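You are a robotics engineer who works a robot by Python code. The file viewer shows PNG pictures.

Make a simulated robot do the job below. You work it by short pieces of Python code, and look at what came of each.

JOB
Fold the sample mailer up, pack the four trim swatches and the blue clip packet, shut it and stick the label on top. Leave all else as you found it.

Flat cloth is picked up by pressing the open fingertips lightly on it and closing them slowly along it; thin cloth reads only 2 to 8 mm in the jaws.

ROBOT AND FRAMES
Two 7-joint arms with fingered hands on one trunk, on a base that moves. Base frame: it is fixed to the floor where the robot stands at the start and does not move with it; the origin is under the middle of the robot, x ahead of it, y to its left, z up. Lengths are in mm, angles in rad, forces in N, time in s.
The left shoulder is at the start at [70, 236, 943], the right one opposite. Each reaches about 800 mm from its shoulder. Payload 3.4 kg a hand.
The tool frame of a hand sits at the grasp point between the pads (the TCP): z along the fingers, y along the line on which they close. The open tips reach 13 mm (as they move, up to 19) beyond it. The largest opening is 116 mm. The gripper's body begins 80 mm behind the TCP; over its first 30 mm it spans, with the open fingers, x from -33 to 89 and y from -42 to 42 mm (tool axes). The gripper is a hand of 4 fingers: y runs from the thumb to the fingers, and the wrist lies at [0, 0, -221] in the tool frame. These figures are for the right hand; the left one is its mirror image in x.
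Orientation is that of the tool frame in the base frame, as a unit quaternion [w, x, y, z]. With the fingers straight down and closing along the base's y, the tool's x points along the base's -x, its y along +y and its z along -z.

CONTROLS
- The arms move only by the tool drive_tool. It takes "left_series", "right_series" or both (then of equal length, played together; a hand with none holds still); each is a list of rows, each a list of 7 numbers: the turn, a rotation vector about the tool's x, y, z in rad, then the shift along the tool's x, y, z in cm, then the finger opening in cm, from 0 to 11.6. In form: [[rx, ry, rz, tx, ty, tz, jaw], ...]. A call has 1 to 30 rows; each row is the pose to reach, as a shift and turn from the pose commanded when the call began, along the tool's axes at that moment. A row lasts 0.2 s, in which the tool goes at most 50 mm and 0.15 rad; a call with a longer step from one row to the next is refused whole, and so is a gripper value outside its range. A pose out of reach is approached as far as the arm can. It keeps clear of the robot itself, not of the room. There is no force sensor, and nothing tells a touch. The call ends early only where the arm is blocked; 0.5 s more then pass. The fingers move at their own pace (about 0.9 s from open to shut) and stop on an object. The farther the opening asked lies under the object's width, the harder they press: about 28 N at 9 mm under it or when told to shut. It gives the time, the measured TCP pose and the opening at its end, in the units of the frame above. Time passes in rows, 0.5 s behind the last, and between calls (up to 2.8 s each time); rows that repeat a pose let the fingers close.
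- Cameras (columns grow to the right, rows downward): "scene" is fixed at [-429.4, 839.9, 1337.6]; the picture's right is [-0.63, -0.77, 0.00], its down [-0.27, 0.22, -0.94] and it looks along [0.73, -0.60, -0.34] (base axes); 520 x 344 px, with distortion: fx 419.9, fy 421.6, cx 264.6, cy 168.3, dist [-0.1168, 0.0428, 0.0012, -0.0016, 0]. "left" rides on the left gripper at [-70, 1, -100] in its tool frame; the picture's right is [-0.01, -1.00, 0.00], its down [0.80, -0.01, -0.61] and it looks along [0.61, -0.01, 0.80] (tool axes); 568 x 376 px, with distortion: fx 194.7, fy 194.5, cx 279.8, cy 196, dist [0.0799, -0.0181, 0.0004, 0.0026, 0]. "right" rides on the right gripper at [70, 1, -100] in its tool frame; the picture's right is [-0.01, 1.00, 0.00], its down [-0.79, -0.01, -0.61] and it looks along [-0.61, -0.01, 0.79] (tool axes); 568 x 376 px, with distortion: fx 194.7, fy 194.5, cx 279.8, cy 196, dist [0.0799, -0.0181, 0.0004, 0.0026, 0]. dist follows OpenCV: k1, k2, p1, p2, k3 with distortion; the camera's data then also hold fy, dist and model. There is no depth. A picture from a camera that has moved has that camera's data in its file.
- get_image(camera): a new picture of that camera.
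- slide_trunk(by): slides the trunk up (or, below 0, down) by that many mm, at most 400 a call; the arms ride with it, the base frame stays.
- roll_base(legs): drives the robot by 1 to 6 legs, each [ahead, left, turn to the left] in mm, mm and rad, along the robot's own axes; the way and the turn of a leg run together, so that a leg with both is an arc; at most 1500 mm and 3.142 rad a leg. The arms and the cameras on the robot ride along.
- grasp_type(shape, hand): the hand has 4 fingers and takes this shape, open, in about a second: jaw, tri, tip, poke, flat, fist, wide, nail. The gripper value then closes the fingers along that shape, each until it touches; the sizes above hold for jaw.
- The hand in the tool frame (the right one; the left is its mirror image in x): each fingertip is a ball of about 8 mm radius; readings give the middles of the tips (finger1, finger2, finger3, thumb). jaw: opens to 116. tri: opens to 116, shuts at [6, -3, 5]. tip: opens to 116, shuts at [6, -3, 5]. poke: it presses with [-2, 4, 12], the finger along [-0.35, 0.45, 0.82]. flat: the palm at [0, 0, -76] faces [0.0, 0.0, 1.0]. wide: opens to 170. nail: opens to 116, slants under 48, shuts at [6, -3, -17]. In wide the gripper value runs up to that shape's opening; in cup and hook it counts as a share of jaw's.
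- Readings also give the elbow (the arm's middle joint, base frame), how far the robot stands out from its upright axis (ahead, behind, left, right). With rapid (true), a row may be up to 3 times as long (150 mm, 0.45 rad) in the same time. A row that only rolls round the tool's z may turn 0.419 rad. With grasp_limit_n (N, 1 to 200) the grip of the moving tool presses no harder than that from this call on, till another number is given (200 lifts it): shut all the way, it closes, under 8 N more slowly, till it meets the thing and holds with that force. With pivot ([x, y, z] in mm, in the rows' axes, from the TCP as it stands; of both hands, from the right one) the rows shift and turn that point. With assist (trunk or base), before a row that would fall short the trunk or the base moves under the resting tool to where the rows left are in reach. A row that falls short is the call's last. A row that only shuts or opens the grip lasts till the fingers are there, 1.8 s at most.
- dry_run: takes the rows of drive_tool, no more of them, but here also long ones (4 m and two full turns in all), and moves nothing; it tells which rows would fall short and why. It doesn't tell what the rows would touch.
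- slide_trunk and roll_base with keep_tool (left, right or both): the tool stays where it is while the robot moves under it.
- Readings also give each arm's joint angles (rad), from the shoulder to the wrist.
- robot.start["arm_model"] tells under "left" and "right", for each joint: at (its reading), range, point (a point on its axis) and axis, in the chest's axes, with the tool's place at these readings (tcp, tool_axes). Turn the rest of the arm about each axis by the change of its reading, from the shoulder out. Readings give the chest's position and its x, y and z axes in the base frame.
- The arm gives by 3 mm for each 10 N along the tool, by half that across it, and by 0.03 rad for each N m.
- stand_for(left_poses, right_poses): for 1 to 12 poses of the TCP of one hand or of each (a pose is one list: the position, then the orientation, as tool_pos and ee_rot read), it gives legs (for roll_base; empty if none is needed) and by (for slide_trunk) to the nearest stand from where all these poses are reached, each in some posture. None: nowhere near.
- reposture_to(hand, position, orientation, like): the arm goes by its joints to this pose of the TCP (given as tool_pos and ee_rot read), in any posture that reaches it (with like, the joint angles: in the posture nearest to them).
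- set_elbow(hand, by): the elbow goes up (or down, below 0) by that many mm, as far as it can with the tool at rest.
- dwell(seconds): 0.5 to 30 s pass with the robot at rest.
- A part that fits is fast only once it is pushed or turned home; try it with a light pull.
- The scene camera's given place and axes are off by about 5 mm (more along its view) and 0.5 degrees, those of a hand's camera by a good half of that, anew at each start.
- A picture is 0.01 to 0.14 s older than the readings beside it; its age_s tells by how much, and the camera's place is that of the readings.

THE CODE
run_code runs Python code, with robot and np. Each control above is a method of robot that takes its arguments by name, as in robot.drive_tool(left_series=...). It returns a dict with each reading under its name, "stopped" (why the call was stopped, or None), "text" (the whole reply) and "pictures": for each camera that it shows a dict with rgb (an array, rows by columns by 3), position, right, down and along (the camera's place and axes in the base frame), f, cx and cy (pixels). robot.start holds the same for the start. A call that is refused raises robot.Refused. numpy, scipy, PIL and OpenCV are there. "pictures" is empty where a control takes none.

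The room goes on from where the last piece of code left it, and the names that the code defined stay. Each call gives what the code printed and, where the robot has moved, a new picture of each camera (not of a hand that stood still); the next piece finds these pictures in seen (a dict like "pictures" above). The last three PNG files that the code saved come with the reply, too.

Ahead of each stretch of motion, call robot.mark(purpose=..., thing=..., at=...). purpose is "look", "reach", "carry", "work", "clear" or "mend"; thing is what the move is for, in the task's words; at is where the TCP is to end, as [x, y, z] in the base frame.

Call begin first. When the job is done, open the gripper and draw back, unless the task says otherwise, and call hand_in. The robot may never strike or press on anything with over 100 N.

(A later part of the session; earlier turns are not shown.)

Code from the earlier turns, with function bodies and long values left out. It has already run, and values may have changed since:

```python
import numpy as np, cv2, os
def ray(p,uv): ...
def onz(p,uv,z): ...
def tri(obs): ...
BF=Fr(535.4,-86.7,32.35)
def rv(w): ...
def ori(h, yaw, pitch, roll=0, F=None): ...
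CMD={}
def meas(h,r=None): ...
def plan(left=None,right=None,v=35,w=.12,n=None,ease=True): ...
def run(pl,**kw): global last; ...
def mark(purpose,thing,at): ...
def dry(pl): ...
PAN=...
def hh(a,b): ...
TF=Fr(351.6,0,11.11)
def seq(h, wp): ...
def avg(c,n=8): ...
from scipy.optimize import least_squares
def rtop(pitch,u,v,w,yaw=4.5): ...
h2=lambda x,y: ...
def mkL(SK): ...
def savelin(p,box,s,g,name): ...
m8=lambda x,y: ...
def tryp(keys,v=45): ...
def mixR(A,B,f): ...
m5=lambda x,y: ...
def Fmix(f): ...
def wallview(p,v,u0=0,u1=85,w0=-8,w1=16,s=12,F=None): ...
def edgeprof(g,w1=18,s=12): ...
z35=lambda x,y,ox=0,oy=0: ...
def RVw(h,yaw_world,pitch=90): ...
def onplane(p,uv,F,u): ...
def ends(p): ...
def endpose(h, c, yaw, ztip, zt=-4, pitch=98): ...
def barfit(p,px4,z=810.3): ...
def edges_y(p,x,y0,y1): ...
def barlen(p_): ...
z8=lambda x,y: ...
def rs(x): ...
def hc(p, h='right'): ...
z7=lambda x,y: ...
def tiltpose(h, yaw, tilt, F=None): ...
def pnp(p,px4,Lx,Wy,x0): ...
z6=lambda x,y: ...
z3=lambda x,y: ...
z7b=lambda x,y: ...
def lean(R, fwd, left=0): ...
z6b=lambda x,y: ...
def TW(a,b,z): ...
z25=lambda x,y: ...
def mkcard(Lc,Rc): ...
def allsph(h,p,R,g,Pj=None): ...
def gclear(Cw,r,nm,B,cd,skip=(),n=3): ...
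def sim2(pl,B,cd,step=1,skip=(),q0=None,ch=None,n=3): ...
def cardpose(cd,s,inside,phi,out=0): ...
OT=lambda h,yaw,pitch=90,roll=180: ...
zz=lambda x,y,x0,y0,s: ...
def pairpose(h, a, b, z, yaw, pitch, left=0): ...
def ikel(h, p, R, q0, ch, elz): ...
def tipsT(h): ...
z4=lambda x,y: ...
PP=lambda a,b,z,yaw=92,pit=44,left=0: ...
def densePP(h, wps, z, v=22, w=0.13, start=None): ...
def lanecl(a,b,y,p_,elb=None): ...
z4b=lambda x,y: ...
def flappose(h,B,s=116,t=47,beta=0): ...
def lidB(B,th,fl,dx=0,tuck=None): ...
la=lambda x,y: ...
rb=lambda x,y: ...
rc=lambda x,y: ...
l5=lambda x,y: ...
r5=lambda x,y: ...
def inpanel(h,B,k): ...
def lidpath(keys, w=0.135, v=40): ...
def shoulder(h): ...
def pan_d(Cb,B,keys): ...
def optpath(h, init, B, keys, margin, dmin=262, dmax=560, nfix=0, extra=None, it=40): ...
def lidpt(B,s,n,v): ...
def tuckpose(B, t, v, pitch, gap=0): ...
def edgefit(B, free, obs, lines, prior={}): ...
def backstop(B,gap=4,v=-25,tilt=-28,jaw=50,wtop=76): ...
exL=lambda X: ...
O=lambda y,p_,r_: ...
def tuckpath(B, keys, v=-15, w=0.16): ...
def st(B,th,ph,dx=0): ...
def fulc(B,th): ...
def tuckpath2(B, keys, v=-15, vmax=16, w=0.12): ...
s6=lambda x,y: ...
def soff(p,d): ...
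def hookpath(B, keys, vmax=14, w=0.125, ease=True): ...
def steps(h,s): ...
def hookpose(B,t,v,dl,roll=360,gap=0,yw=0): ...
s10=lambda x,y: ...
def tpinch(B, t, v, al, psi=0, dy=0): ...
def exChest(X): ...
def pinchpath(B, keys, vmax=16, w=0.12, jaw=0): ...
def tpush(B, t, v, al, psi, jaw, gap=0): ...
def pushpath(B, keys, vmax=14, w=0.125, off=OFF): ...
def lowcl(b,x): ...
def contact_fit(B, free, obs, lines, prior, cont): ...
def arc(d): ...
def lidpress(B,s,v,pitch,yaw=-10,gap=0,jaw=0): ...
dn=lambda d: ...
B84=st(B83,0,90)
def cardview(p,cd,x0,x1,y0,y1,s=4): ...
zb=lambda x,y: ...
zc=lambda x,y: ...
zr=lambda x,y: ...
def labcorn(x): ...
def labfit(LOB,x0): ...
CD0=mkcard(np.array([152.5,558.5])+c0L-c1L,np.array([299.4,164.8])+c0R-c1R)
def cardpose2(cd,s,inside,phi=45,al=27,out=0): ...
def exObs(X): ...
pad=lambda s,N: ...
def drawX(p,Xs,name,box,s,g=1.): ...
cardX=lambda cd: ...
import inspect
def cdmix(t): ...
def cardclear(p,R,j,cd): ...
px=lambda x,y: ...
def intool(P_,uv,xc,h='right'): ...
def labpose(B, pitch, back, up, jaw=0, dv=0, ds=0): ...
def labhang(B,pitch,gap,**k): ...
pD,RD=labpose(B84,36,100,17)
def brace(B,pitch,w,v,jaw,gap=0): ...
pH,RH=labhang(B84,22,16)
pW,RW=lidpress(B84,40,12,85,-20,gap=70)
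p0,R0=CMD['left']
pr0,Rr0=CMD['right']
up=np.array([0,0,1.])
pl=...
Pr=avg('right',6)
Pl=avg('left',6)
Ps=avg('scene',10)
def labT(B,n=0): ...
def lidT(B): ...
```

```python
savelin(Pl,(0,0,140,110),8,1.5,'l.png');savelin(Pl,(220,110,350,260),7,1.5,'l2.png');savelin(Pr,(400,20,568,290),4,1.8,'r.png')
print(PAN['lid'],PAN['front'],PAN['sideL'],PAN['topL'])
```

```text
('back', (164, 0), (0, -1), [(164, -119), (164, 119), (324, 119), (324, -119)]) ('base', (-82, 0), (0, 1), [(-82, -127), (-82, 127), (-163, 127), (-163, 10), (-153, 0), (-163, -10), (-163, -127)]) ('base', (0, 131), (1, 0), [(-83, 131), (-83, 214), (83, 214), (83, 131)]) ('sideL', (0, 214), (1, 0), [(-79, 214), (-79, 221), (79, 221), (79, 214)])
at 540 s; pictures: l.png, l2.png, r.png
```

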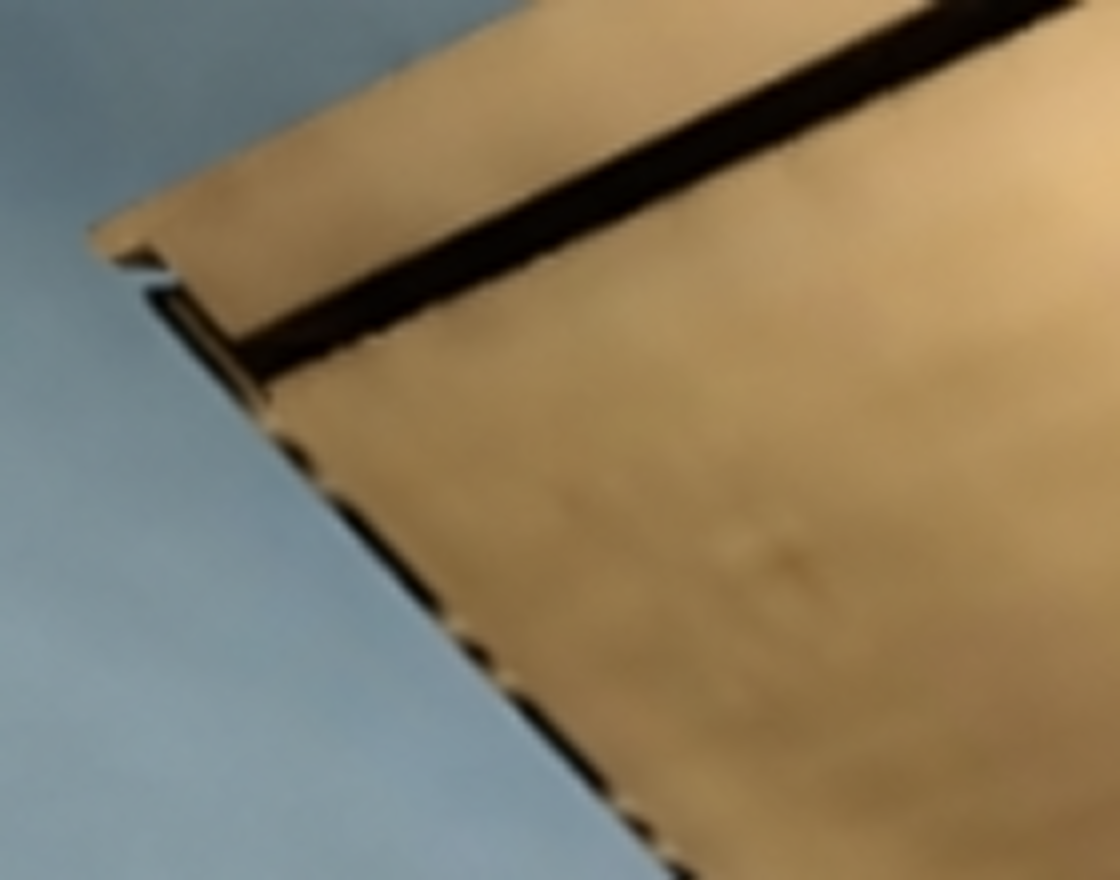

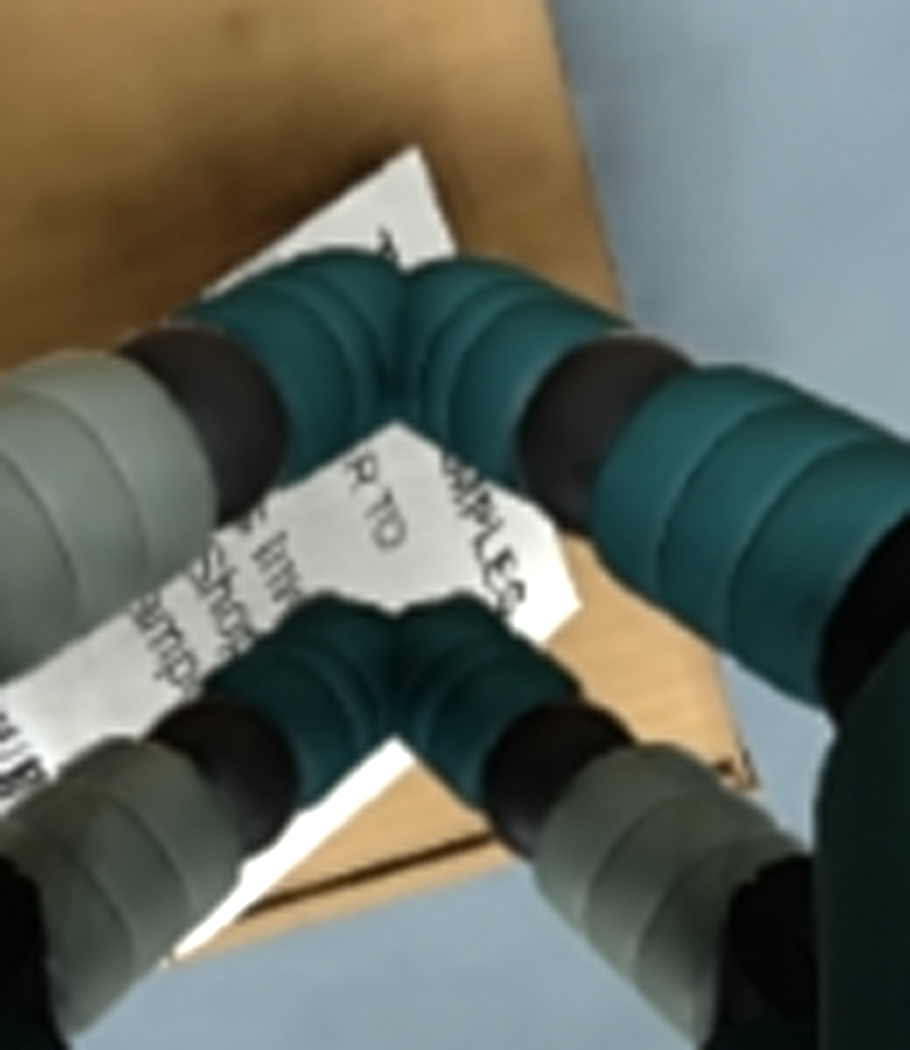

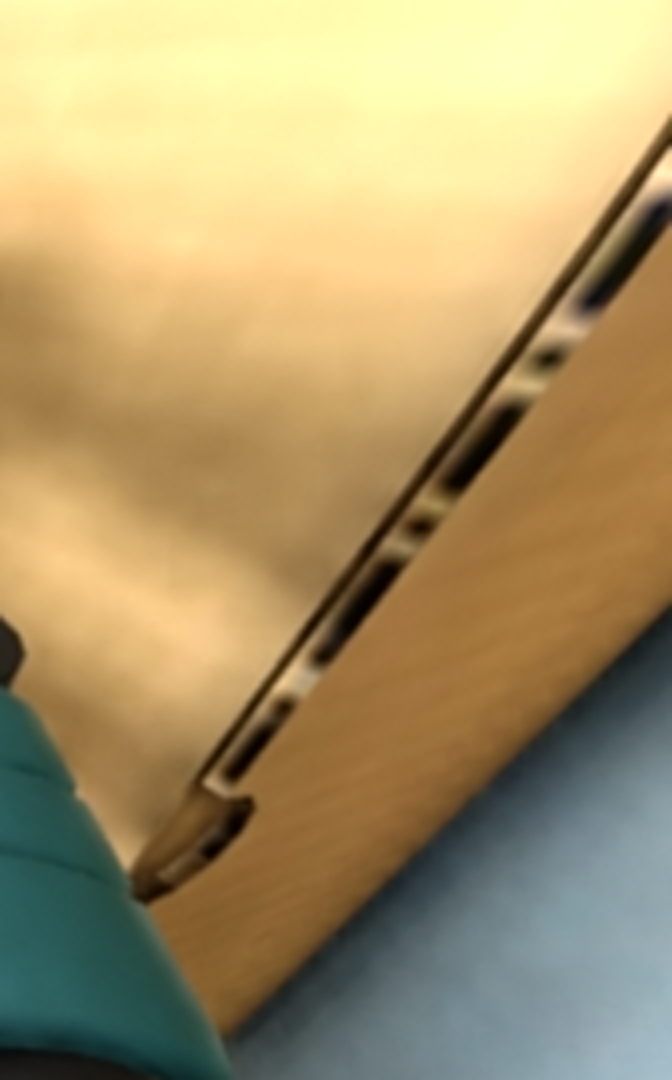

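```python
f8=lambda x,y:np.array([(x+.5)/8-.5,(y+.5)/8-.5]);f7=lambda x,y:np.array([220+(x+.5)/7-.5,110+(y+.5)/7-.5]);f4=lambda x,y:np.array([400+(x+.5)/4-.5,20+(y+.5)/4-.5]);f22=lambda x,y:np.array([(x+.5)/2.2-.5,(y+.5)/2.2-.5])
def lidfit(Prx):
    obs=[(Pl,'L',f8(268,385)),(Pl,'L',f8(1078,0)),(Pl,'LO',f8(88,235)),(Pl,'LO',f8(535,0)),(Pl,'F',f8(275,410)),(Pl,'F',f8(692,868)),(Pl,'B',f7(548,0)),(Pl,'B',f7(622,300)),(Pl,'B',f7(757,785)),(Pl,'B',f22(597,5)),
     (Pl,'R',f7(250,908)),(Pl,'R',f7(490,834)),(Pl,'RO',f7(170,965)),(Pl,'RO',f7(520,868)),(Prx,'F',f4(200,780)),(Prx,'F',f4(668,118)),(Prx,'B',f22(692,0)),(Prx,'B',f22(676,295)),(Prx,'FB',f4(228,1040)),(Prx,'FB',f4(672,595))]
    def rs(x):
        a,b,yaw,z,hl,ho,hd=x;F=TF.R@rv(np.radians([0,0,yaw]));c=TW(a,b,z);P=lambda u,v,w=0:c+F@[u,v,w]
        E={'L':(P(-80,hl),P(80,hl)),'R':(P(-80,-hl),P(80,-hl)),'LO':(P(-80,ho),P(80,ho)),'RO':(P(-80,-ho),P(80,-ho)),'F':(P(-hd+3,-99),P(-hd+3,99)),'B':(P(hd,-99),P(hd,99)),'FB':(P(-hd-2,-99,803-z),P(-hd-2,99,803-z))};e=[]
        for p,k,uv in obs:
            n=np.cross(E[k][0]-p['position'],E[k][1]-p['position']);e.append(p['f']*ray(p,uv)[0]@n/np.linalg.norm(n))
        return np.r_[e,(hl-119)/2,(ho-133)/2,(hd-83)/2]
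    s=least_squares(rs,[276,-138,0,886,119,133,83],loss='soft_l1');print(s.x.round(1),s.fun.round(1));return s.x
for Prx in (Pr,hc(Pr)):
    x=lidfit(Prx)
    FR=tri([(Pl,f7(582,603)),(Prx,f22(657,181))]) if 'obs' in inspect.getsource(tri) or True else None
    print('FR',FR)
```

```text
[ 273.8 -137.7   -0.5  884.2  122.9  134.6   83.3] [-0.2  0.  -0.2 -0.2 -0.5 -0.8  0.2 -0.2  0.4  0.2  0.6  0.2 -0.3  0.5 -0.9  0.1 -0.3 -2.6  1.   2.   2.   0.8  0.2]
FR (array([ 719.5, -126.3,  904.7]), [0.2, 0.2])
[ 273.2 -138.3   -0.5  882.9  123.7  135.5   84. ] [-0.2  0.  -0.2 -0.2 -0.4 -0.7  0.2 -0.2  0.5  0.2  0.6  0.3 -0.3  0.5 -0.9  0.1 -0.3 -2.6  0.7  1.6  2.4  1.2  0.5]
FR (array([ 718.2, -123.5,  905.5]), [2.2, 2.2])
at 540 s; pictures: none, as the robot has not moved
```

```python
FRw=tri([(Pl,f7(582,603)),(Pr,f22(657,181))])[0];FLw=np.ravel(onz(Pl,f7(416,145),FRw[2]))
print(TF.l(FRw).round(1),TF.l(FLw).round(1),np.linalg.norm(FRw-FLw))
p,R=meas('right');print('tool',(R.T@(FRw-p)).round(1),(R.T@(FLw-p)).round(1))
B85=dict(B84);B85.update(x=B84['x']-3.0,y=B84['y']+0.2,z=B84['z']-4.4,rz=-0.5)
print([TF.l(x).round(1) for x in labT(B85)[:4]],lidpt(B85,82,0,0),TF.l(lidpt(B85,82,0,0)))
drawX(Pl,[labT(B85),lidT(B85)],'l.png',np.array((0,0,400,280)),3,1.2)
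drawX(Pr,[labT(B85),lidT(B85)],'r.png',np.array((200,0,568,300)),3,1.2)
```

```text
[ 336.7 -194.8  102.7] [ 336.  -117.5  102.7] 77.3323013006596
tool [ 39.3  14.2 106.4] [-38.   14.7 105.3]
[array([ 331.9, -118.9,   82.2]), array([ 331.2, -195.5,   82.2]), array([ 215.6, -194.5,   82.2]), array([ 216.3, -117.9,   82.2])] [646.94505364 -82.33323082 884.18959291] [ 273.94494975 -137.70122045   82.18959291]
at 540 s; pictures: l.png, r.png
```

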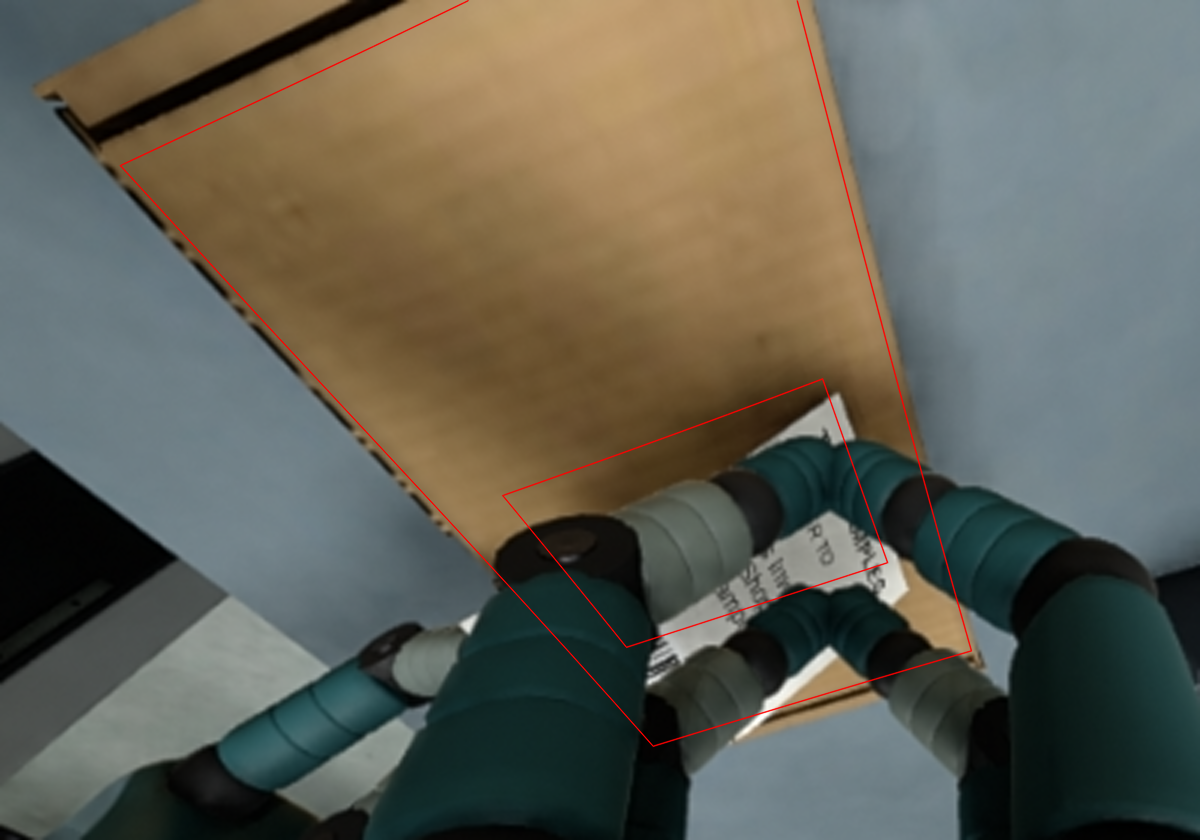

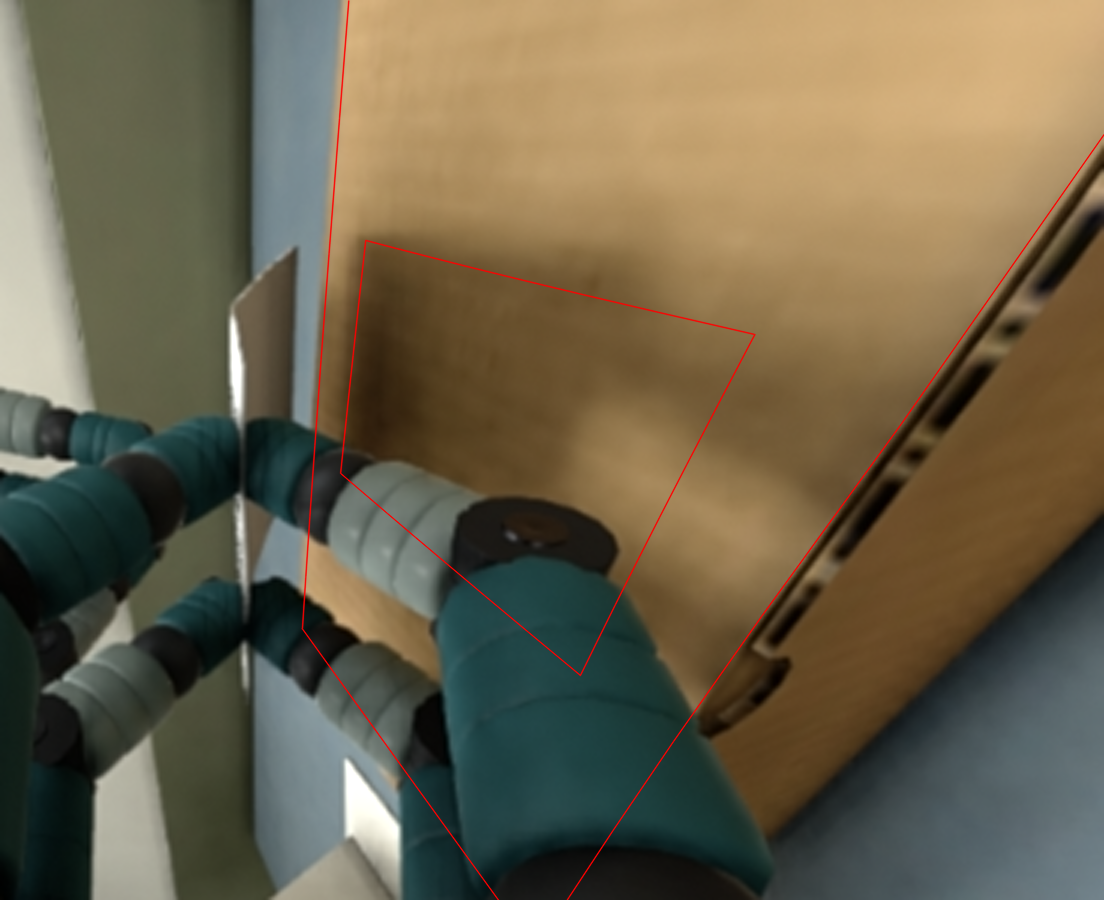

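```python
Bl=dict(B85,rz=-0.9)
def lp(pitch,up_,ch,gap=0):
    R=ori('right',-1.0,pitch,90);G=lidpt(B85,82-57.8+np.sqrt(ch*ch-up_*up_)+1.5,up_+gap,-19+0.4);return G-R@np.array([0,0,5]),R
keys=[lp(22,51.3,101.9,15),lp(22,51.3,101.9,7),lp(22,51.3,101.9,1),lp(23.5,45,102.3),lp(26.5,37,102.3),lp(30,29,101.9),lp(33.5,22,101.3),lp(36,17.5,100.8)]
sR=[(p,R,0) for p,R in keys]
pW2,RW2=lidpress(B85,40,-14,85,-20,gap=24)
p0,R0=CMD['left']
ts=np.array([.04,.12,.24,.4,.58,.76,.92,1])
sL=[(p0+(pW2-p0)*t,RW2,0) for t in ts]
pl={'left':sL,'right':sR}
print([hh(a,b)[0] for a,b in zip(sL,sR)],steps('right',sR))
sim2({'right':sR},B85,CD0,1,('label',),n=2)
if dry(pl):
    mark('carry','label',sR[-1][0])
    run(pl)
    print(tipsT('right'),tipsT('left'))
    Pr=avg('right',6);Pl=avg('left',6);Ps=avg('scene',10)
    drawX(Pl,[labT(B85),lidT(B85)],'l.png',np.array((0,0,400,280)),3,1.2)
    drawX(Pr,[labT(B85),lidT(B85)],'r.png',np.array((180,0,548,300)),3,1.2)
    drawX(Ps,[labT(B85)],'s.png',np.array((215,95,345,205)),8,1.5)
```

```text
[31, 32, 31, 33, 34, 34, 34, 33] (0.061, 8)
r 0 [ 237. -156.  150.] [ 1.5   0.42 -1.87  2.25  0.19 -1.77 -1.25] 0 0.0 d 302.0 elb [  90. -443.  306.] [(35.3, 'lid', 'knub+'), (36.4, 'tuck', 'knub+')]
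r 1 [ 237. -156.  142.] [ 1.39  0.44 -1.82  2.24  0.1  -1.77 -1.32] 0 0.0 d 305.0 elb [  85. -448.  280.] [(27.4, 'lid', 'knub+'), (28.5, 'tuck', 'knub+')]
r 2 [ 237. -156.  136.] [ 1.28  0.46 -1.74  2.23  0.02 -1.77 -1.41] 0 0.0 d 307.0 elb [  76. -452.  253.] [(21.6, 'lid', 'knub+'), (22.6, 'tuck', 'knub+')]
r 3 [ 234. -156.  129.] [ 1.16  0.47 -1.66  2.23 -0.04 -1.77 -1.49] 0 0.0 d 307.0 elb [  65. -455.  228.] [(17.3, 'lid', 'knub+'), (17.8, 'front', 'knuc+')]
r 4 [ 230. -156.  121.] [ 1.08  0.48 -1.59  2.23 -0.03 -1.77 -1.56] 0 0.0 d 307.0 elb [  57. -456.  212.] [(14.3, 'front', 'knuc+'), (14.4, 'lid', 'midb+')]
r 5 [ 228. -156.  114.] [ 1.04  0.48 -1.54  2.22  0.02 -1.76 -1.59] 0 0.0 d 308.0 elb [  53. -456.  204.] [(9.5, 'lid', 'midc+'), (10.8, 'tuck', 'midc+')]
r 6 [ 227. -156.  107.] [ 1.05  0.48 -1.52  2.21  0.09 -1.75 -1.59] 0 0.0 d 311.0 elb [  54. -456.  207.] [(4.6, 'lid', 'midc+'), (5.9, 'tuck', 'midc+')]
r 7 [ 227. -156.  103.] [ 1.1   0.48 -1.53  2.2   0.17 -1.74 -1.57] 0 0.0 d 313.0 elb [  59. -457.  216.] [(1.6, 'lid', 'midb+'), (2.9, 'tuck', 'midc+')]
rows 8 every row is in reach
t 542.5
left F [202.8 -41.7 118.1] err [ 1.2 -2.3 -1. ] rot [0.002 0.002 0.008] gap 0.1 q [ 1.65  0.   -1.69  0.98  1.65 -1.44 -2.52] elb [-13. 201. 352.]
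right F [109.2 -41.9 103.1] err [ 0.4 -0.   0.5] rot [ 0.001 -0.008 -0.002] gap 0.0 q [ 1.52  0.41 -1.89  2.2   0.42 -1.64 -1.21] elb [ -30. -326.  313.]
[[ 227.5 -174.8  898.5]
 [ 227.6 -136.5  898.1]
 [ 233.9 -137.   906.6]
 [ 232.8 -175.1  906.7]] [[ 323.3 -136.2  916. ]
 [ 310.8 -172.1  914.8]
 [ 319.7 -175.3  916. ]
 [ 333.  -140.5  917. ]]
at 543 s; pictures: scene, right, left, l.png, r.png, s.png
```

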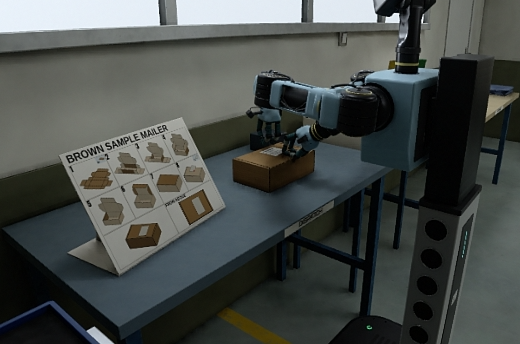

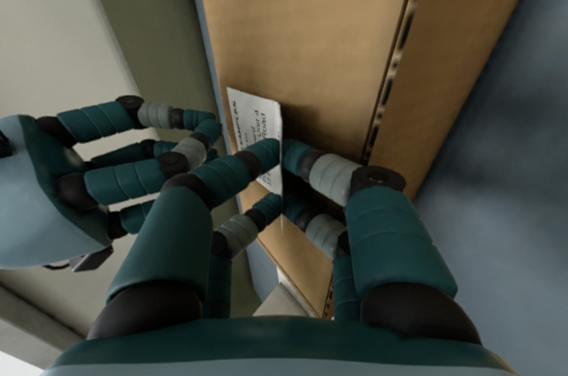

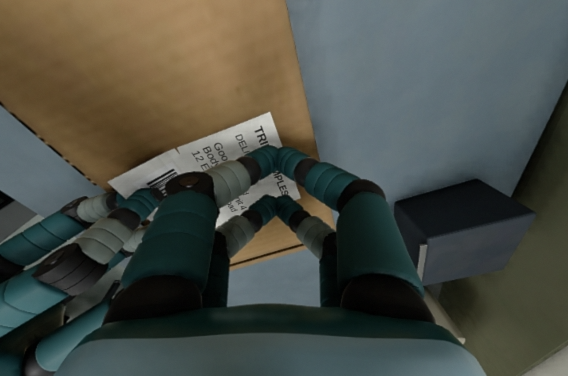

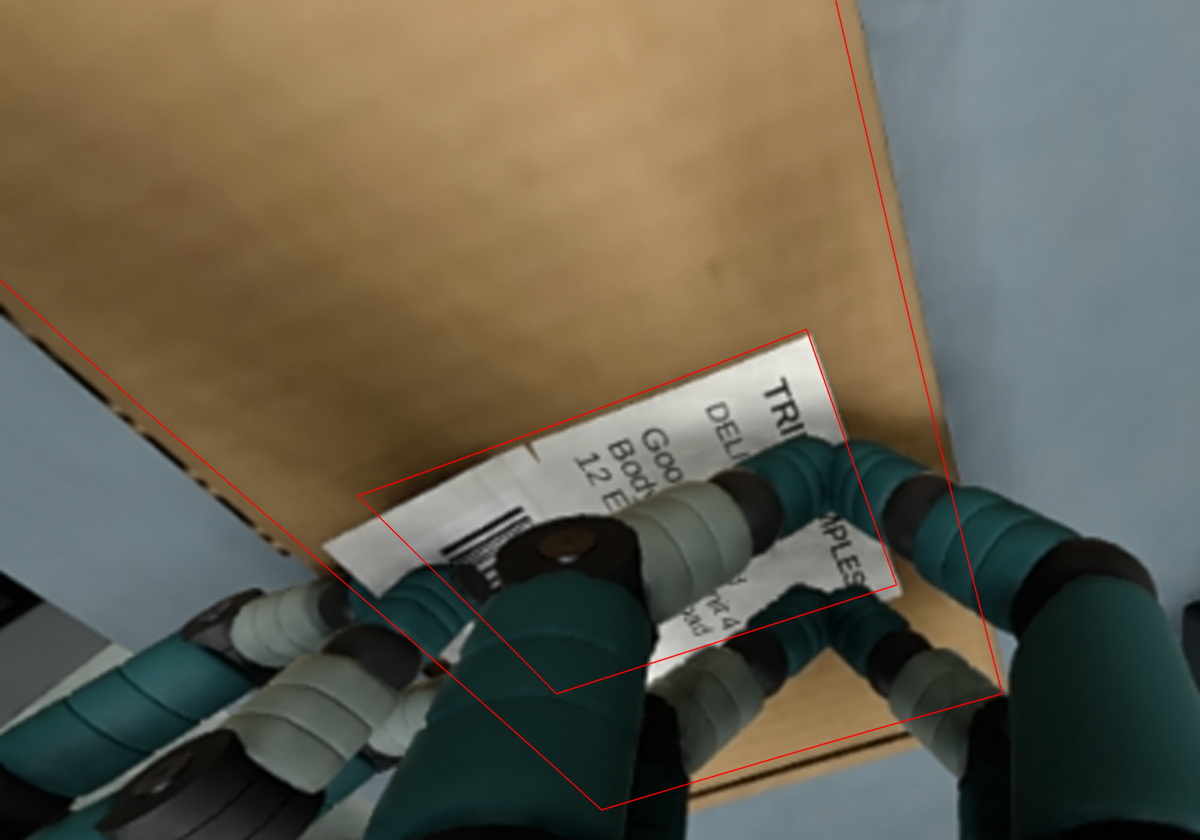

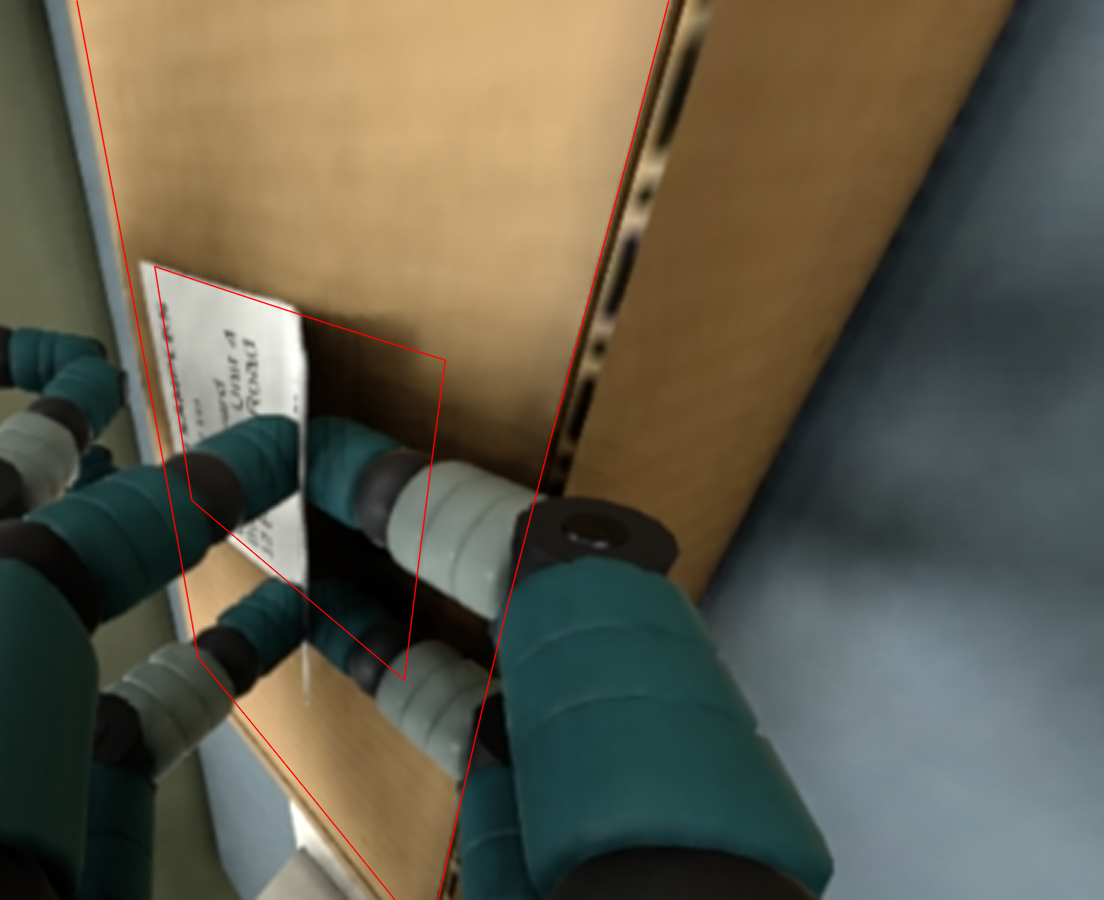

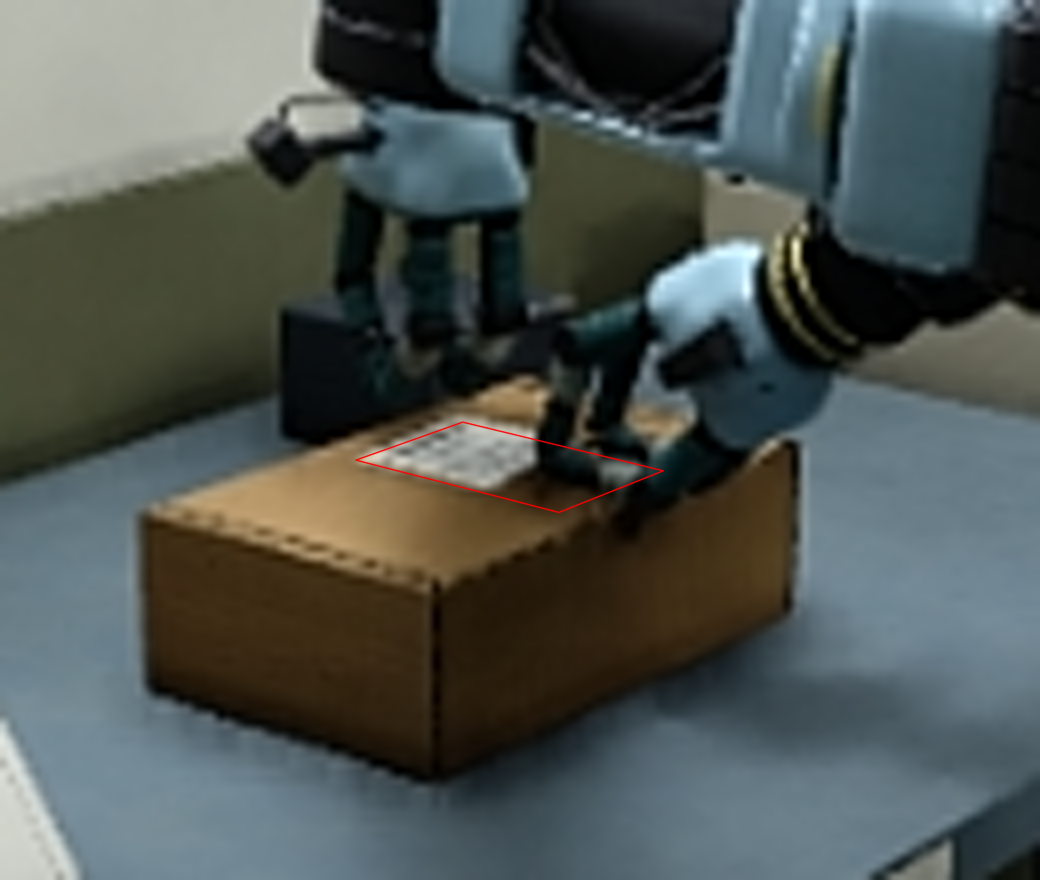

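```python
pP,RP=lidpress(B85,45,-17,85,-20,gap=-3)
pP1,_=lidpress(B85,45,-17,85,-20,gap=5)
sL=seq('left',[(pP1,RP,0,2),(pP,RP,0,2)])
print(hh(sL[-1],(*CMD['right'],0)))
mark('work','label: press its far end on the lid',pP)
run({'left':sL})
print(tipsT('right'),tipsT('left'))
Pr=avg('right',6);Pl=avg('left',6)
drawX(Pl,[labT(B85),lidT(B85)],'l.png',np.array((0,0,400,280)),3,1.2)
drawX(Pr,[labT(B85),lidT(B85)],'r.png',np.array((180,0,548,300)),3,1.2)
```

```text
(21, 'knub+', 'disc-')
t 543.7
left F [195.6 -44.1  97.8] err [-1.  -1.7  5.7] rot [-0.003 -0.001 -0.001] gap 0.1 q [ 1.61  0.   -1.7   1.    1.62 -1.41 -2.5 ] elb [-15. 201. 345.]
right F [110.5 -42.7 101.8] err [ 1.7 -0.8 -0.8] rot [ 0.002 -0.007 -0.002] gap 0.0 q [ 1.52  0.42 -1.9   2.2   0.42 -1.63 -1.22] elb [ -28. -327.  313.]
[[ 228.8 -175.6  897.1]
 [ 229.6 -137.6  897.9]
 [ 235.2 -137.8  905.3]
 [ 234.1 -175.9  905.4]] [[ 316.3 -138.6  895.6]
 [ 303.  -173.5  895.7]
 [ 312.3 -177.7  895.8]
 [ 325.9 -143.   896.7]]
at 544 s; pictures: scene, left, l.png, r.png
```

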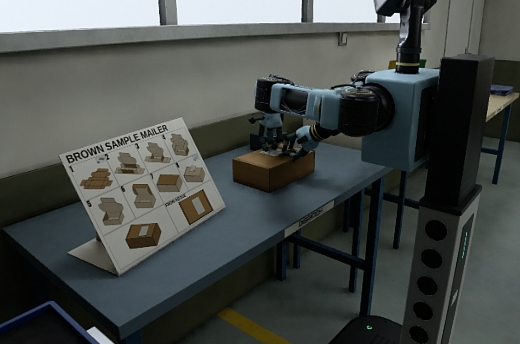

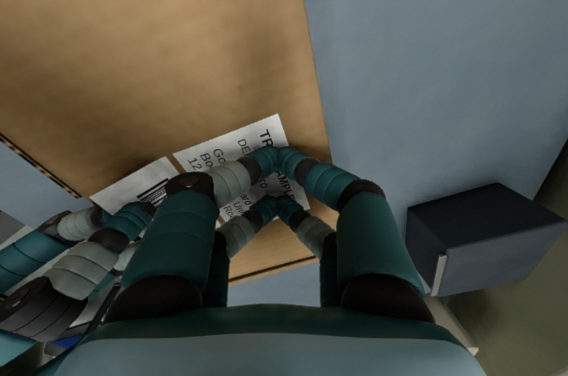

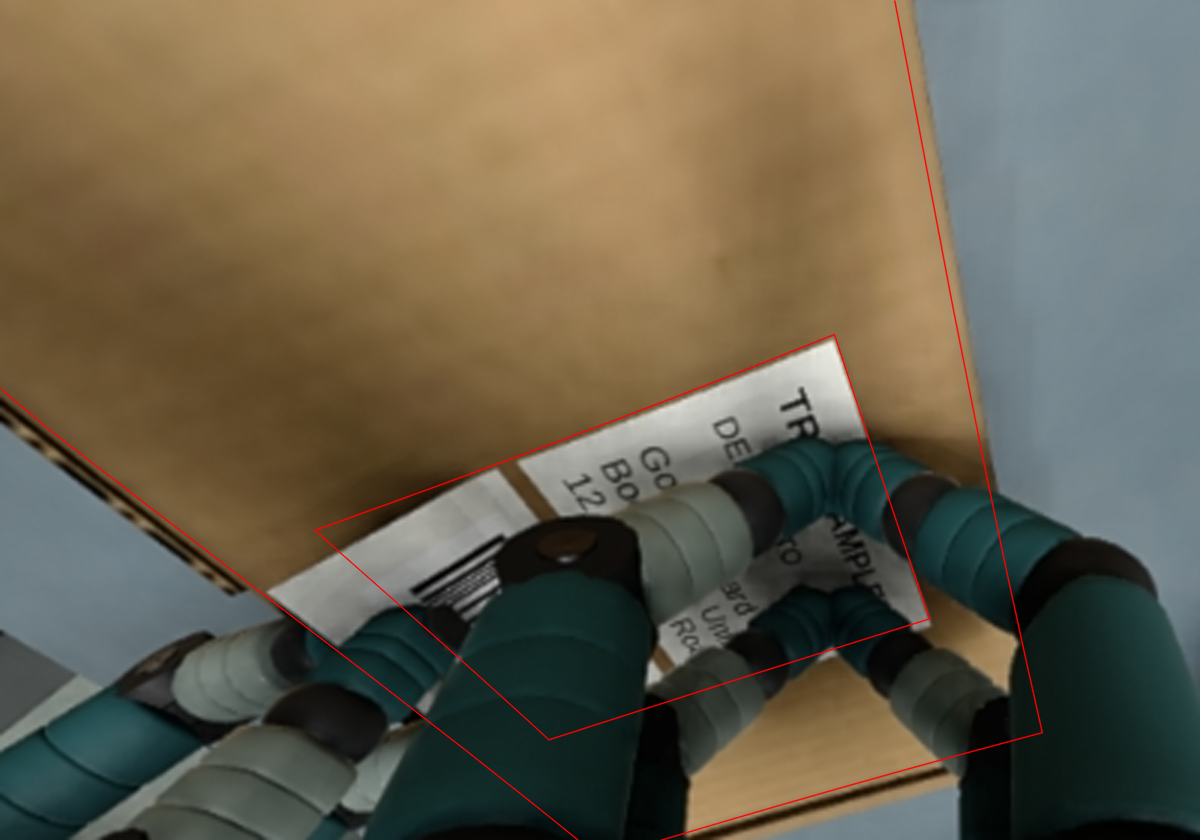

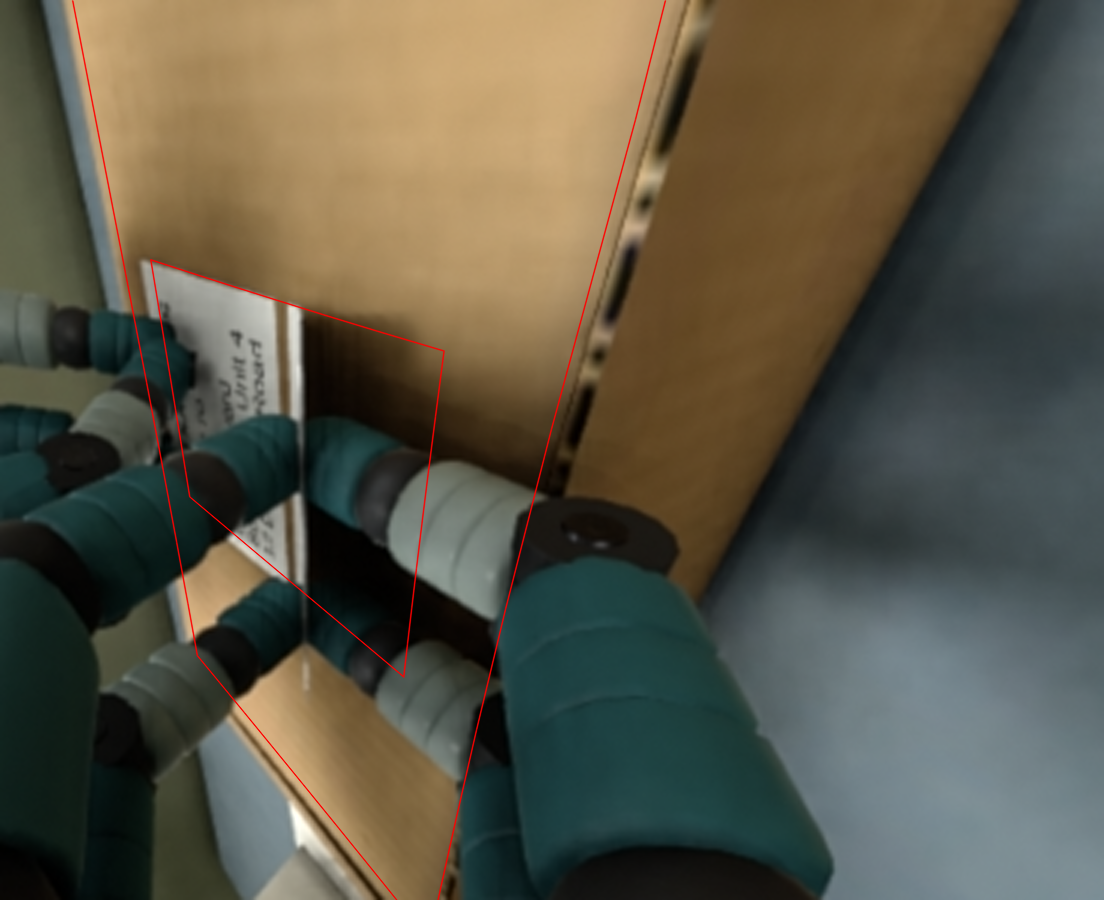

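```python
g3=lambda x,y,x0=0:np.array([x0+(x+.5)/3-.5,(y+.5)/3-.5])
def plane(p,a,b):
    n=np.cross(ray(p,a)[0],ray(p,b)[0]);n/=np.linalg.norm(n);return n,n@p['position']
def line_at(pl1,pl2,b):
    A=np.array([pl1[0],pl2[0],TF.R[:,1]]);return TF.l(np.linalg.solve(A,[pl1[1],pl2[1],TF.R[:,1]@TW(0,b,0)]))+[0,0,802]
for Prx in (Pr,hc(Pr)):
    fl=plane(Pl,g3(2,397),g3(245,590));fr=plane(Prx,g3(686,0,180),g3(556,440,180))
    bl=plane(Pl,g3(912,0),g3(992,470));br=plane(Prx,g3(63,0,180),g3(124,305,180))
    print('front',line_at(fl,fr,-150).round(1),'back',line_at(bl,br,-170).round(1),'label FR',(TF.l(tri([(Pl,g3(930,625)),(Prx,g3(141,259,180))])[0])+[0,0,802]).round(1))
savelin(Pl,(140,135,230,235),10,1.3,'l.png');savelin(Pr,(215,75,315,205),8,1.3,'r.png')
```

```text
front [ 192.4 -150.   885.4] back [ 354.6 -170.   886.3] label FR [ 331.1 -195.7  886.9]
front [ 191.3 -150.   884.5] back [ 354.7 -170.   885.7] label FR [ 330.4 -192.4  887.9]
at 544 s; pictures: l.png, r.png
```

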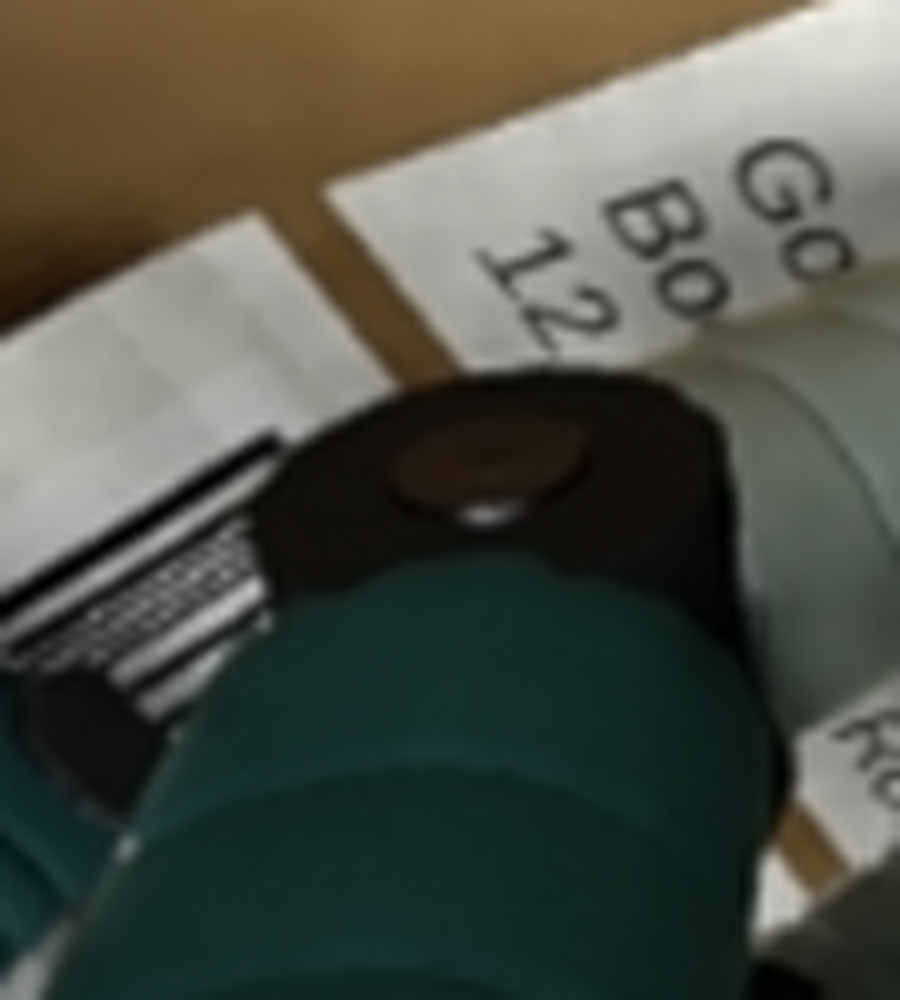

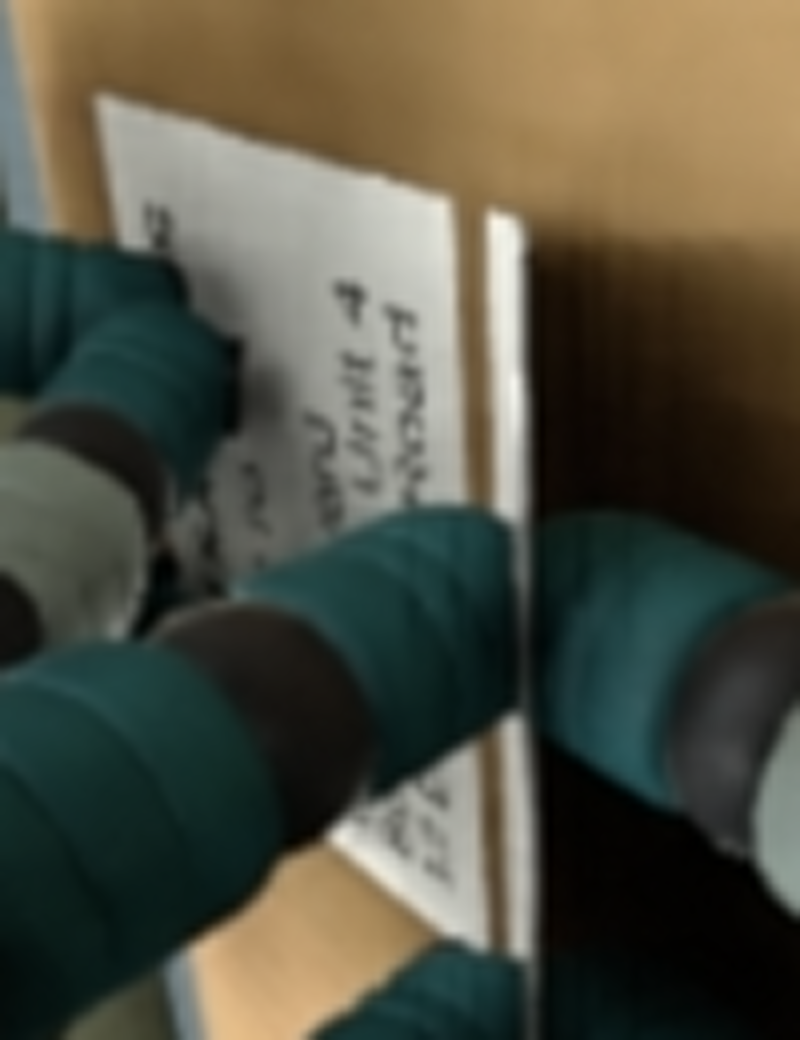

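```python
B86=dict(B85,z=B85['z']+1.7)
pD,RD=CMD['right'];y=RD[:,1];bk=-TF.R[:,0]
pB,RB=brace(B86,31,62,-19,8,gap=0.5);pB1,_=brace(B86,31,68,-19,8,gap=5);pB2,RB2=brace(B86,33,88,-19,8,gap=8)
sR=[(pD-4*y,RD,0),(pD-6.5*y,RD,8),(pD-6.5*y+6*bk+.5*up,RD,8),(pD-6.5*y+22*bk+1*up,RD,8),(pD-6.5*y+44*bk-2*up,mixR(RD,RB,.3),8),(pB2,RB2,8),(pB1,RB,8),(pB,RB,8)]
sim2({'right':sR},B86,CD0,1,('label',),n=2);print([hh((*CMD['left'],0),b)[0] for b in sR],steps('right',sR))
dry({'right':sR})
```

```text
r 0 [ 229. -156.  106.] [ 1.48  0.44 -1.85  2.19  0.41 -1.63 -1.26] 0 0.0 d 315.0 elb [  87. -447.  306.] [(3.2, 'lid', 'midc+'), (4.5, 'tuck', 'midc+')]
r 1 [ 231. -156.  108.] [ 1.45  0.45 -1.82  2.19  0.4  -1.64 -1.29] 0 0.0 d 316.0 elb [  85. -449.  300.] [(2.7, 'lid', 'midc+'), (4.0, 'tuck', 'midc+')]
r 2 [ 225. -156.  108.] [ 1.44  0.45 -1.81  2.21  0.39 -1.66 -1.29] 0 0.0 d 311.0 elb [  85. -449.  297.] [(3.7, 'lid', 'disc+'), (4.8, 'tuck', 'midb+')]
r 3 [ 209. -156.  109.] [ 1.44  0.44 -1.83  2.25  0.39 -1.71 -1.26] 0 0.0 d 300.0 elb [  86. -447.  297.] [(4.4, 'lid', 'tipc+'), (6.1, 'tuck', 'disc+')]
r 4 [ 187. -156.  106.] [ 1.45  0.41 -1.88  2.31  0.35 -1.78 -1.19] 0 0.0 d 287.0 elb [  88. -439.  296.] [(5.1, 'front', 'tipc+'), (6.9, 'tuck', 'tipb+')]
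r 5 [ 162. -156.   81.] [ 1.34  0.38 -1.95  2.33  0.2  -1.85 -1.16] 0 0.0 d 283.0 elb [  84. -431.  267.] [(10.7, 'front', 'tipc-'), (14.8, 'tuck', 'tipc-')]
r 6 [ 165. -156.   60.] [ 1.15  0.42 -1.9   2.27 -0.01 -1.84 -1.27] 0 0.0 d 296.0 elb [  65. -441.  223.] [(6.5, 'front', 'tipc-'), (11.1, 'tuck', 'tipc-')]
r 7 [ 169. -156.   54.] [ 0.95  0.47 -1.75  2.25 -0.16 -1.8  -1.44] 0 0.0 d 302.0 elb [  36. -453.  183.] [(2.0, 'front', 'tipc-'), (6.6, 'tuck', 'tipc-')]
[19, 14, 19, 33, 54, 85, 90, 88] (0.035, 36)
rows 8 every row is in reach
at 544 s; pictures: scene
```

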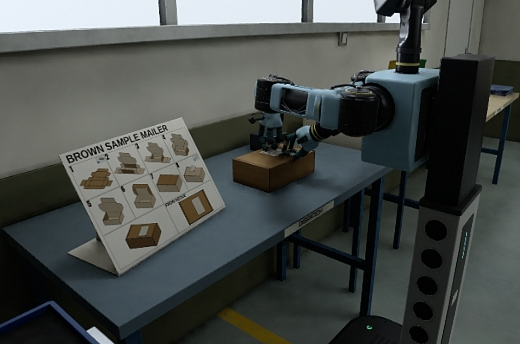

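```python
mark('clear','label (right hand lets go and steadies the mailer at its front wall)',pB)
run({'right':sR})
print(tipsT('right'),tipsT('left'))
Pr=avg('right',6);Pl=avg('left',6);Ps=avg('scene',10)
drawX(Pl,[labT(B86),lidT(B86)],'l.png',np.array((0,0,400,280)),3,1.2)
drawX(Ps,[labT(B86)],'s.png',np.array((215,95,345,205)),8,1.5)
```

```text
STOPPED stopped in row 8 (right hand): the arm was blocked; the commanded pose is now the measured one time_s: 546.1
left_tool_pos: [688.3, -95.0, 899.3]
left_ee_rot: [0.029, -0.646, 0.762, -0.034]
left_finger_gap: 0.1
left_shape: jaw
left_fingertips: [[-19.2, 4.7, 3.7], [18.1, 4.9, 3.7], [18.8, -5.3, 4.5], [-18.5, -5.9, 3.6]]
left_joint angles: [1.607, -0.005, -1.703, 0.979, 1.625, -1.408, -2.515]
left_elbow: [440.4, 104.1, 1144.3]
right_tool_pos: [540.9, -120.6, 882.1]
right_ee_rot: [-0.39, 0.663, -0.553, 0.32]
right_finger_gap: 7.5
right_shape: jaw
right_fingertips: [[19.0, -6.5, -6.8], [-20.0, -1.8, -3.1], [-19.1, -11.9, 5.3], [19.8, -12.8, 5.2]]
right_joint angles: [1.426, 0.304, -2.044, 2.306, 0.208, -1.866, -1.045]
right_elbow: [523.5, -389.9, 1085.1]
right joints allow a turn about the tool's z of: [5.585, -2.618]
trunk travel left (down, up): [-645.0, 295.0]
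robot x, y, heading: [141.1, -161.1, 0.189]
stands out: [606.0, 263.0, 289.0, 367.0]
chest position: [137.4, -165.7, 1136.9]
chest axes: [[0.9819, 0.1895, 0.0018], [-0.1895, 0.9819, 0.0007], [-0.0016, -0.001, 1.0]]
stopped in row 8 (right hand): the arm was blocked; the commanded pose is now the measured one
t 546.1
left F [194.1 -44.1  97.3] err [-2.5 -1.7  5.2] rot [-0.    -0.002 -0.001] gap 0.1 q [ 1.61 -0.   -1.7   0.98  1.62 -1.41 -2.52] elb [-11. 199. 342.]
right F [ 44.5 -40.8  80.1] err [-6.9  1.  25.8] rot [ 0.007 -0.028 -0.001] gap 7.5 q [ 1.43  0.3  -2.04  2.31  0.21 -1.87 -1.04] elb [ -24. -302.  283.]
[[ 159.6 -173.9  891. ]
 [ 160.9 -134.8  885.3]
 [ 173.2 -135.9  890. ]
 [ 173.1 -174.8  890.6]] [[ 314.7 -138.6  895.2]
 [ 301.5 -173.5  895.2]
 [ 310.8 -177.7  895.3]
 [ 324.4 -142.9  896.2]]
at 546 s; pictures: scene, right, l.png, s.png
```

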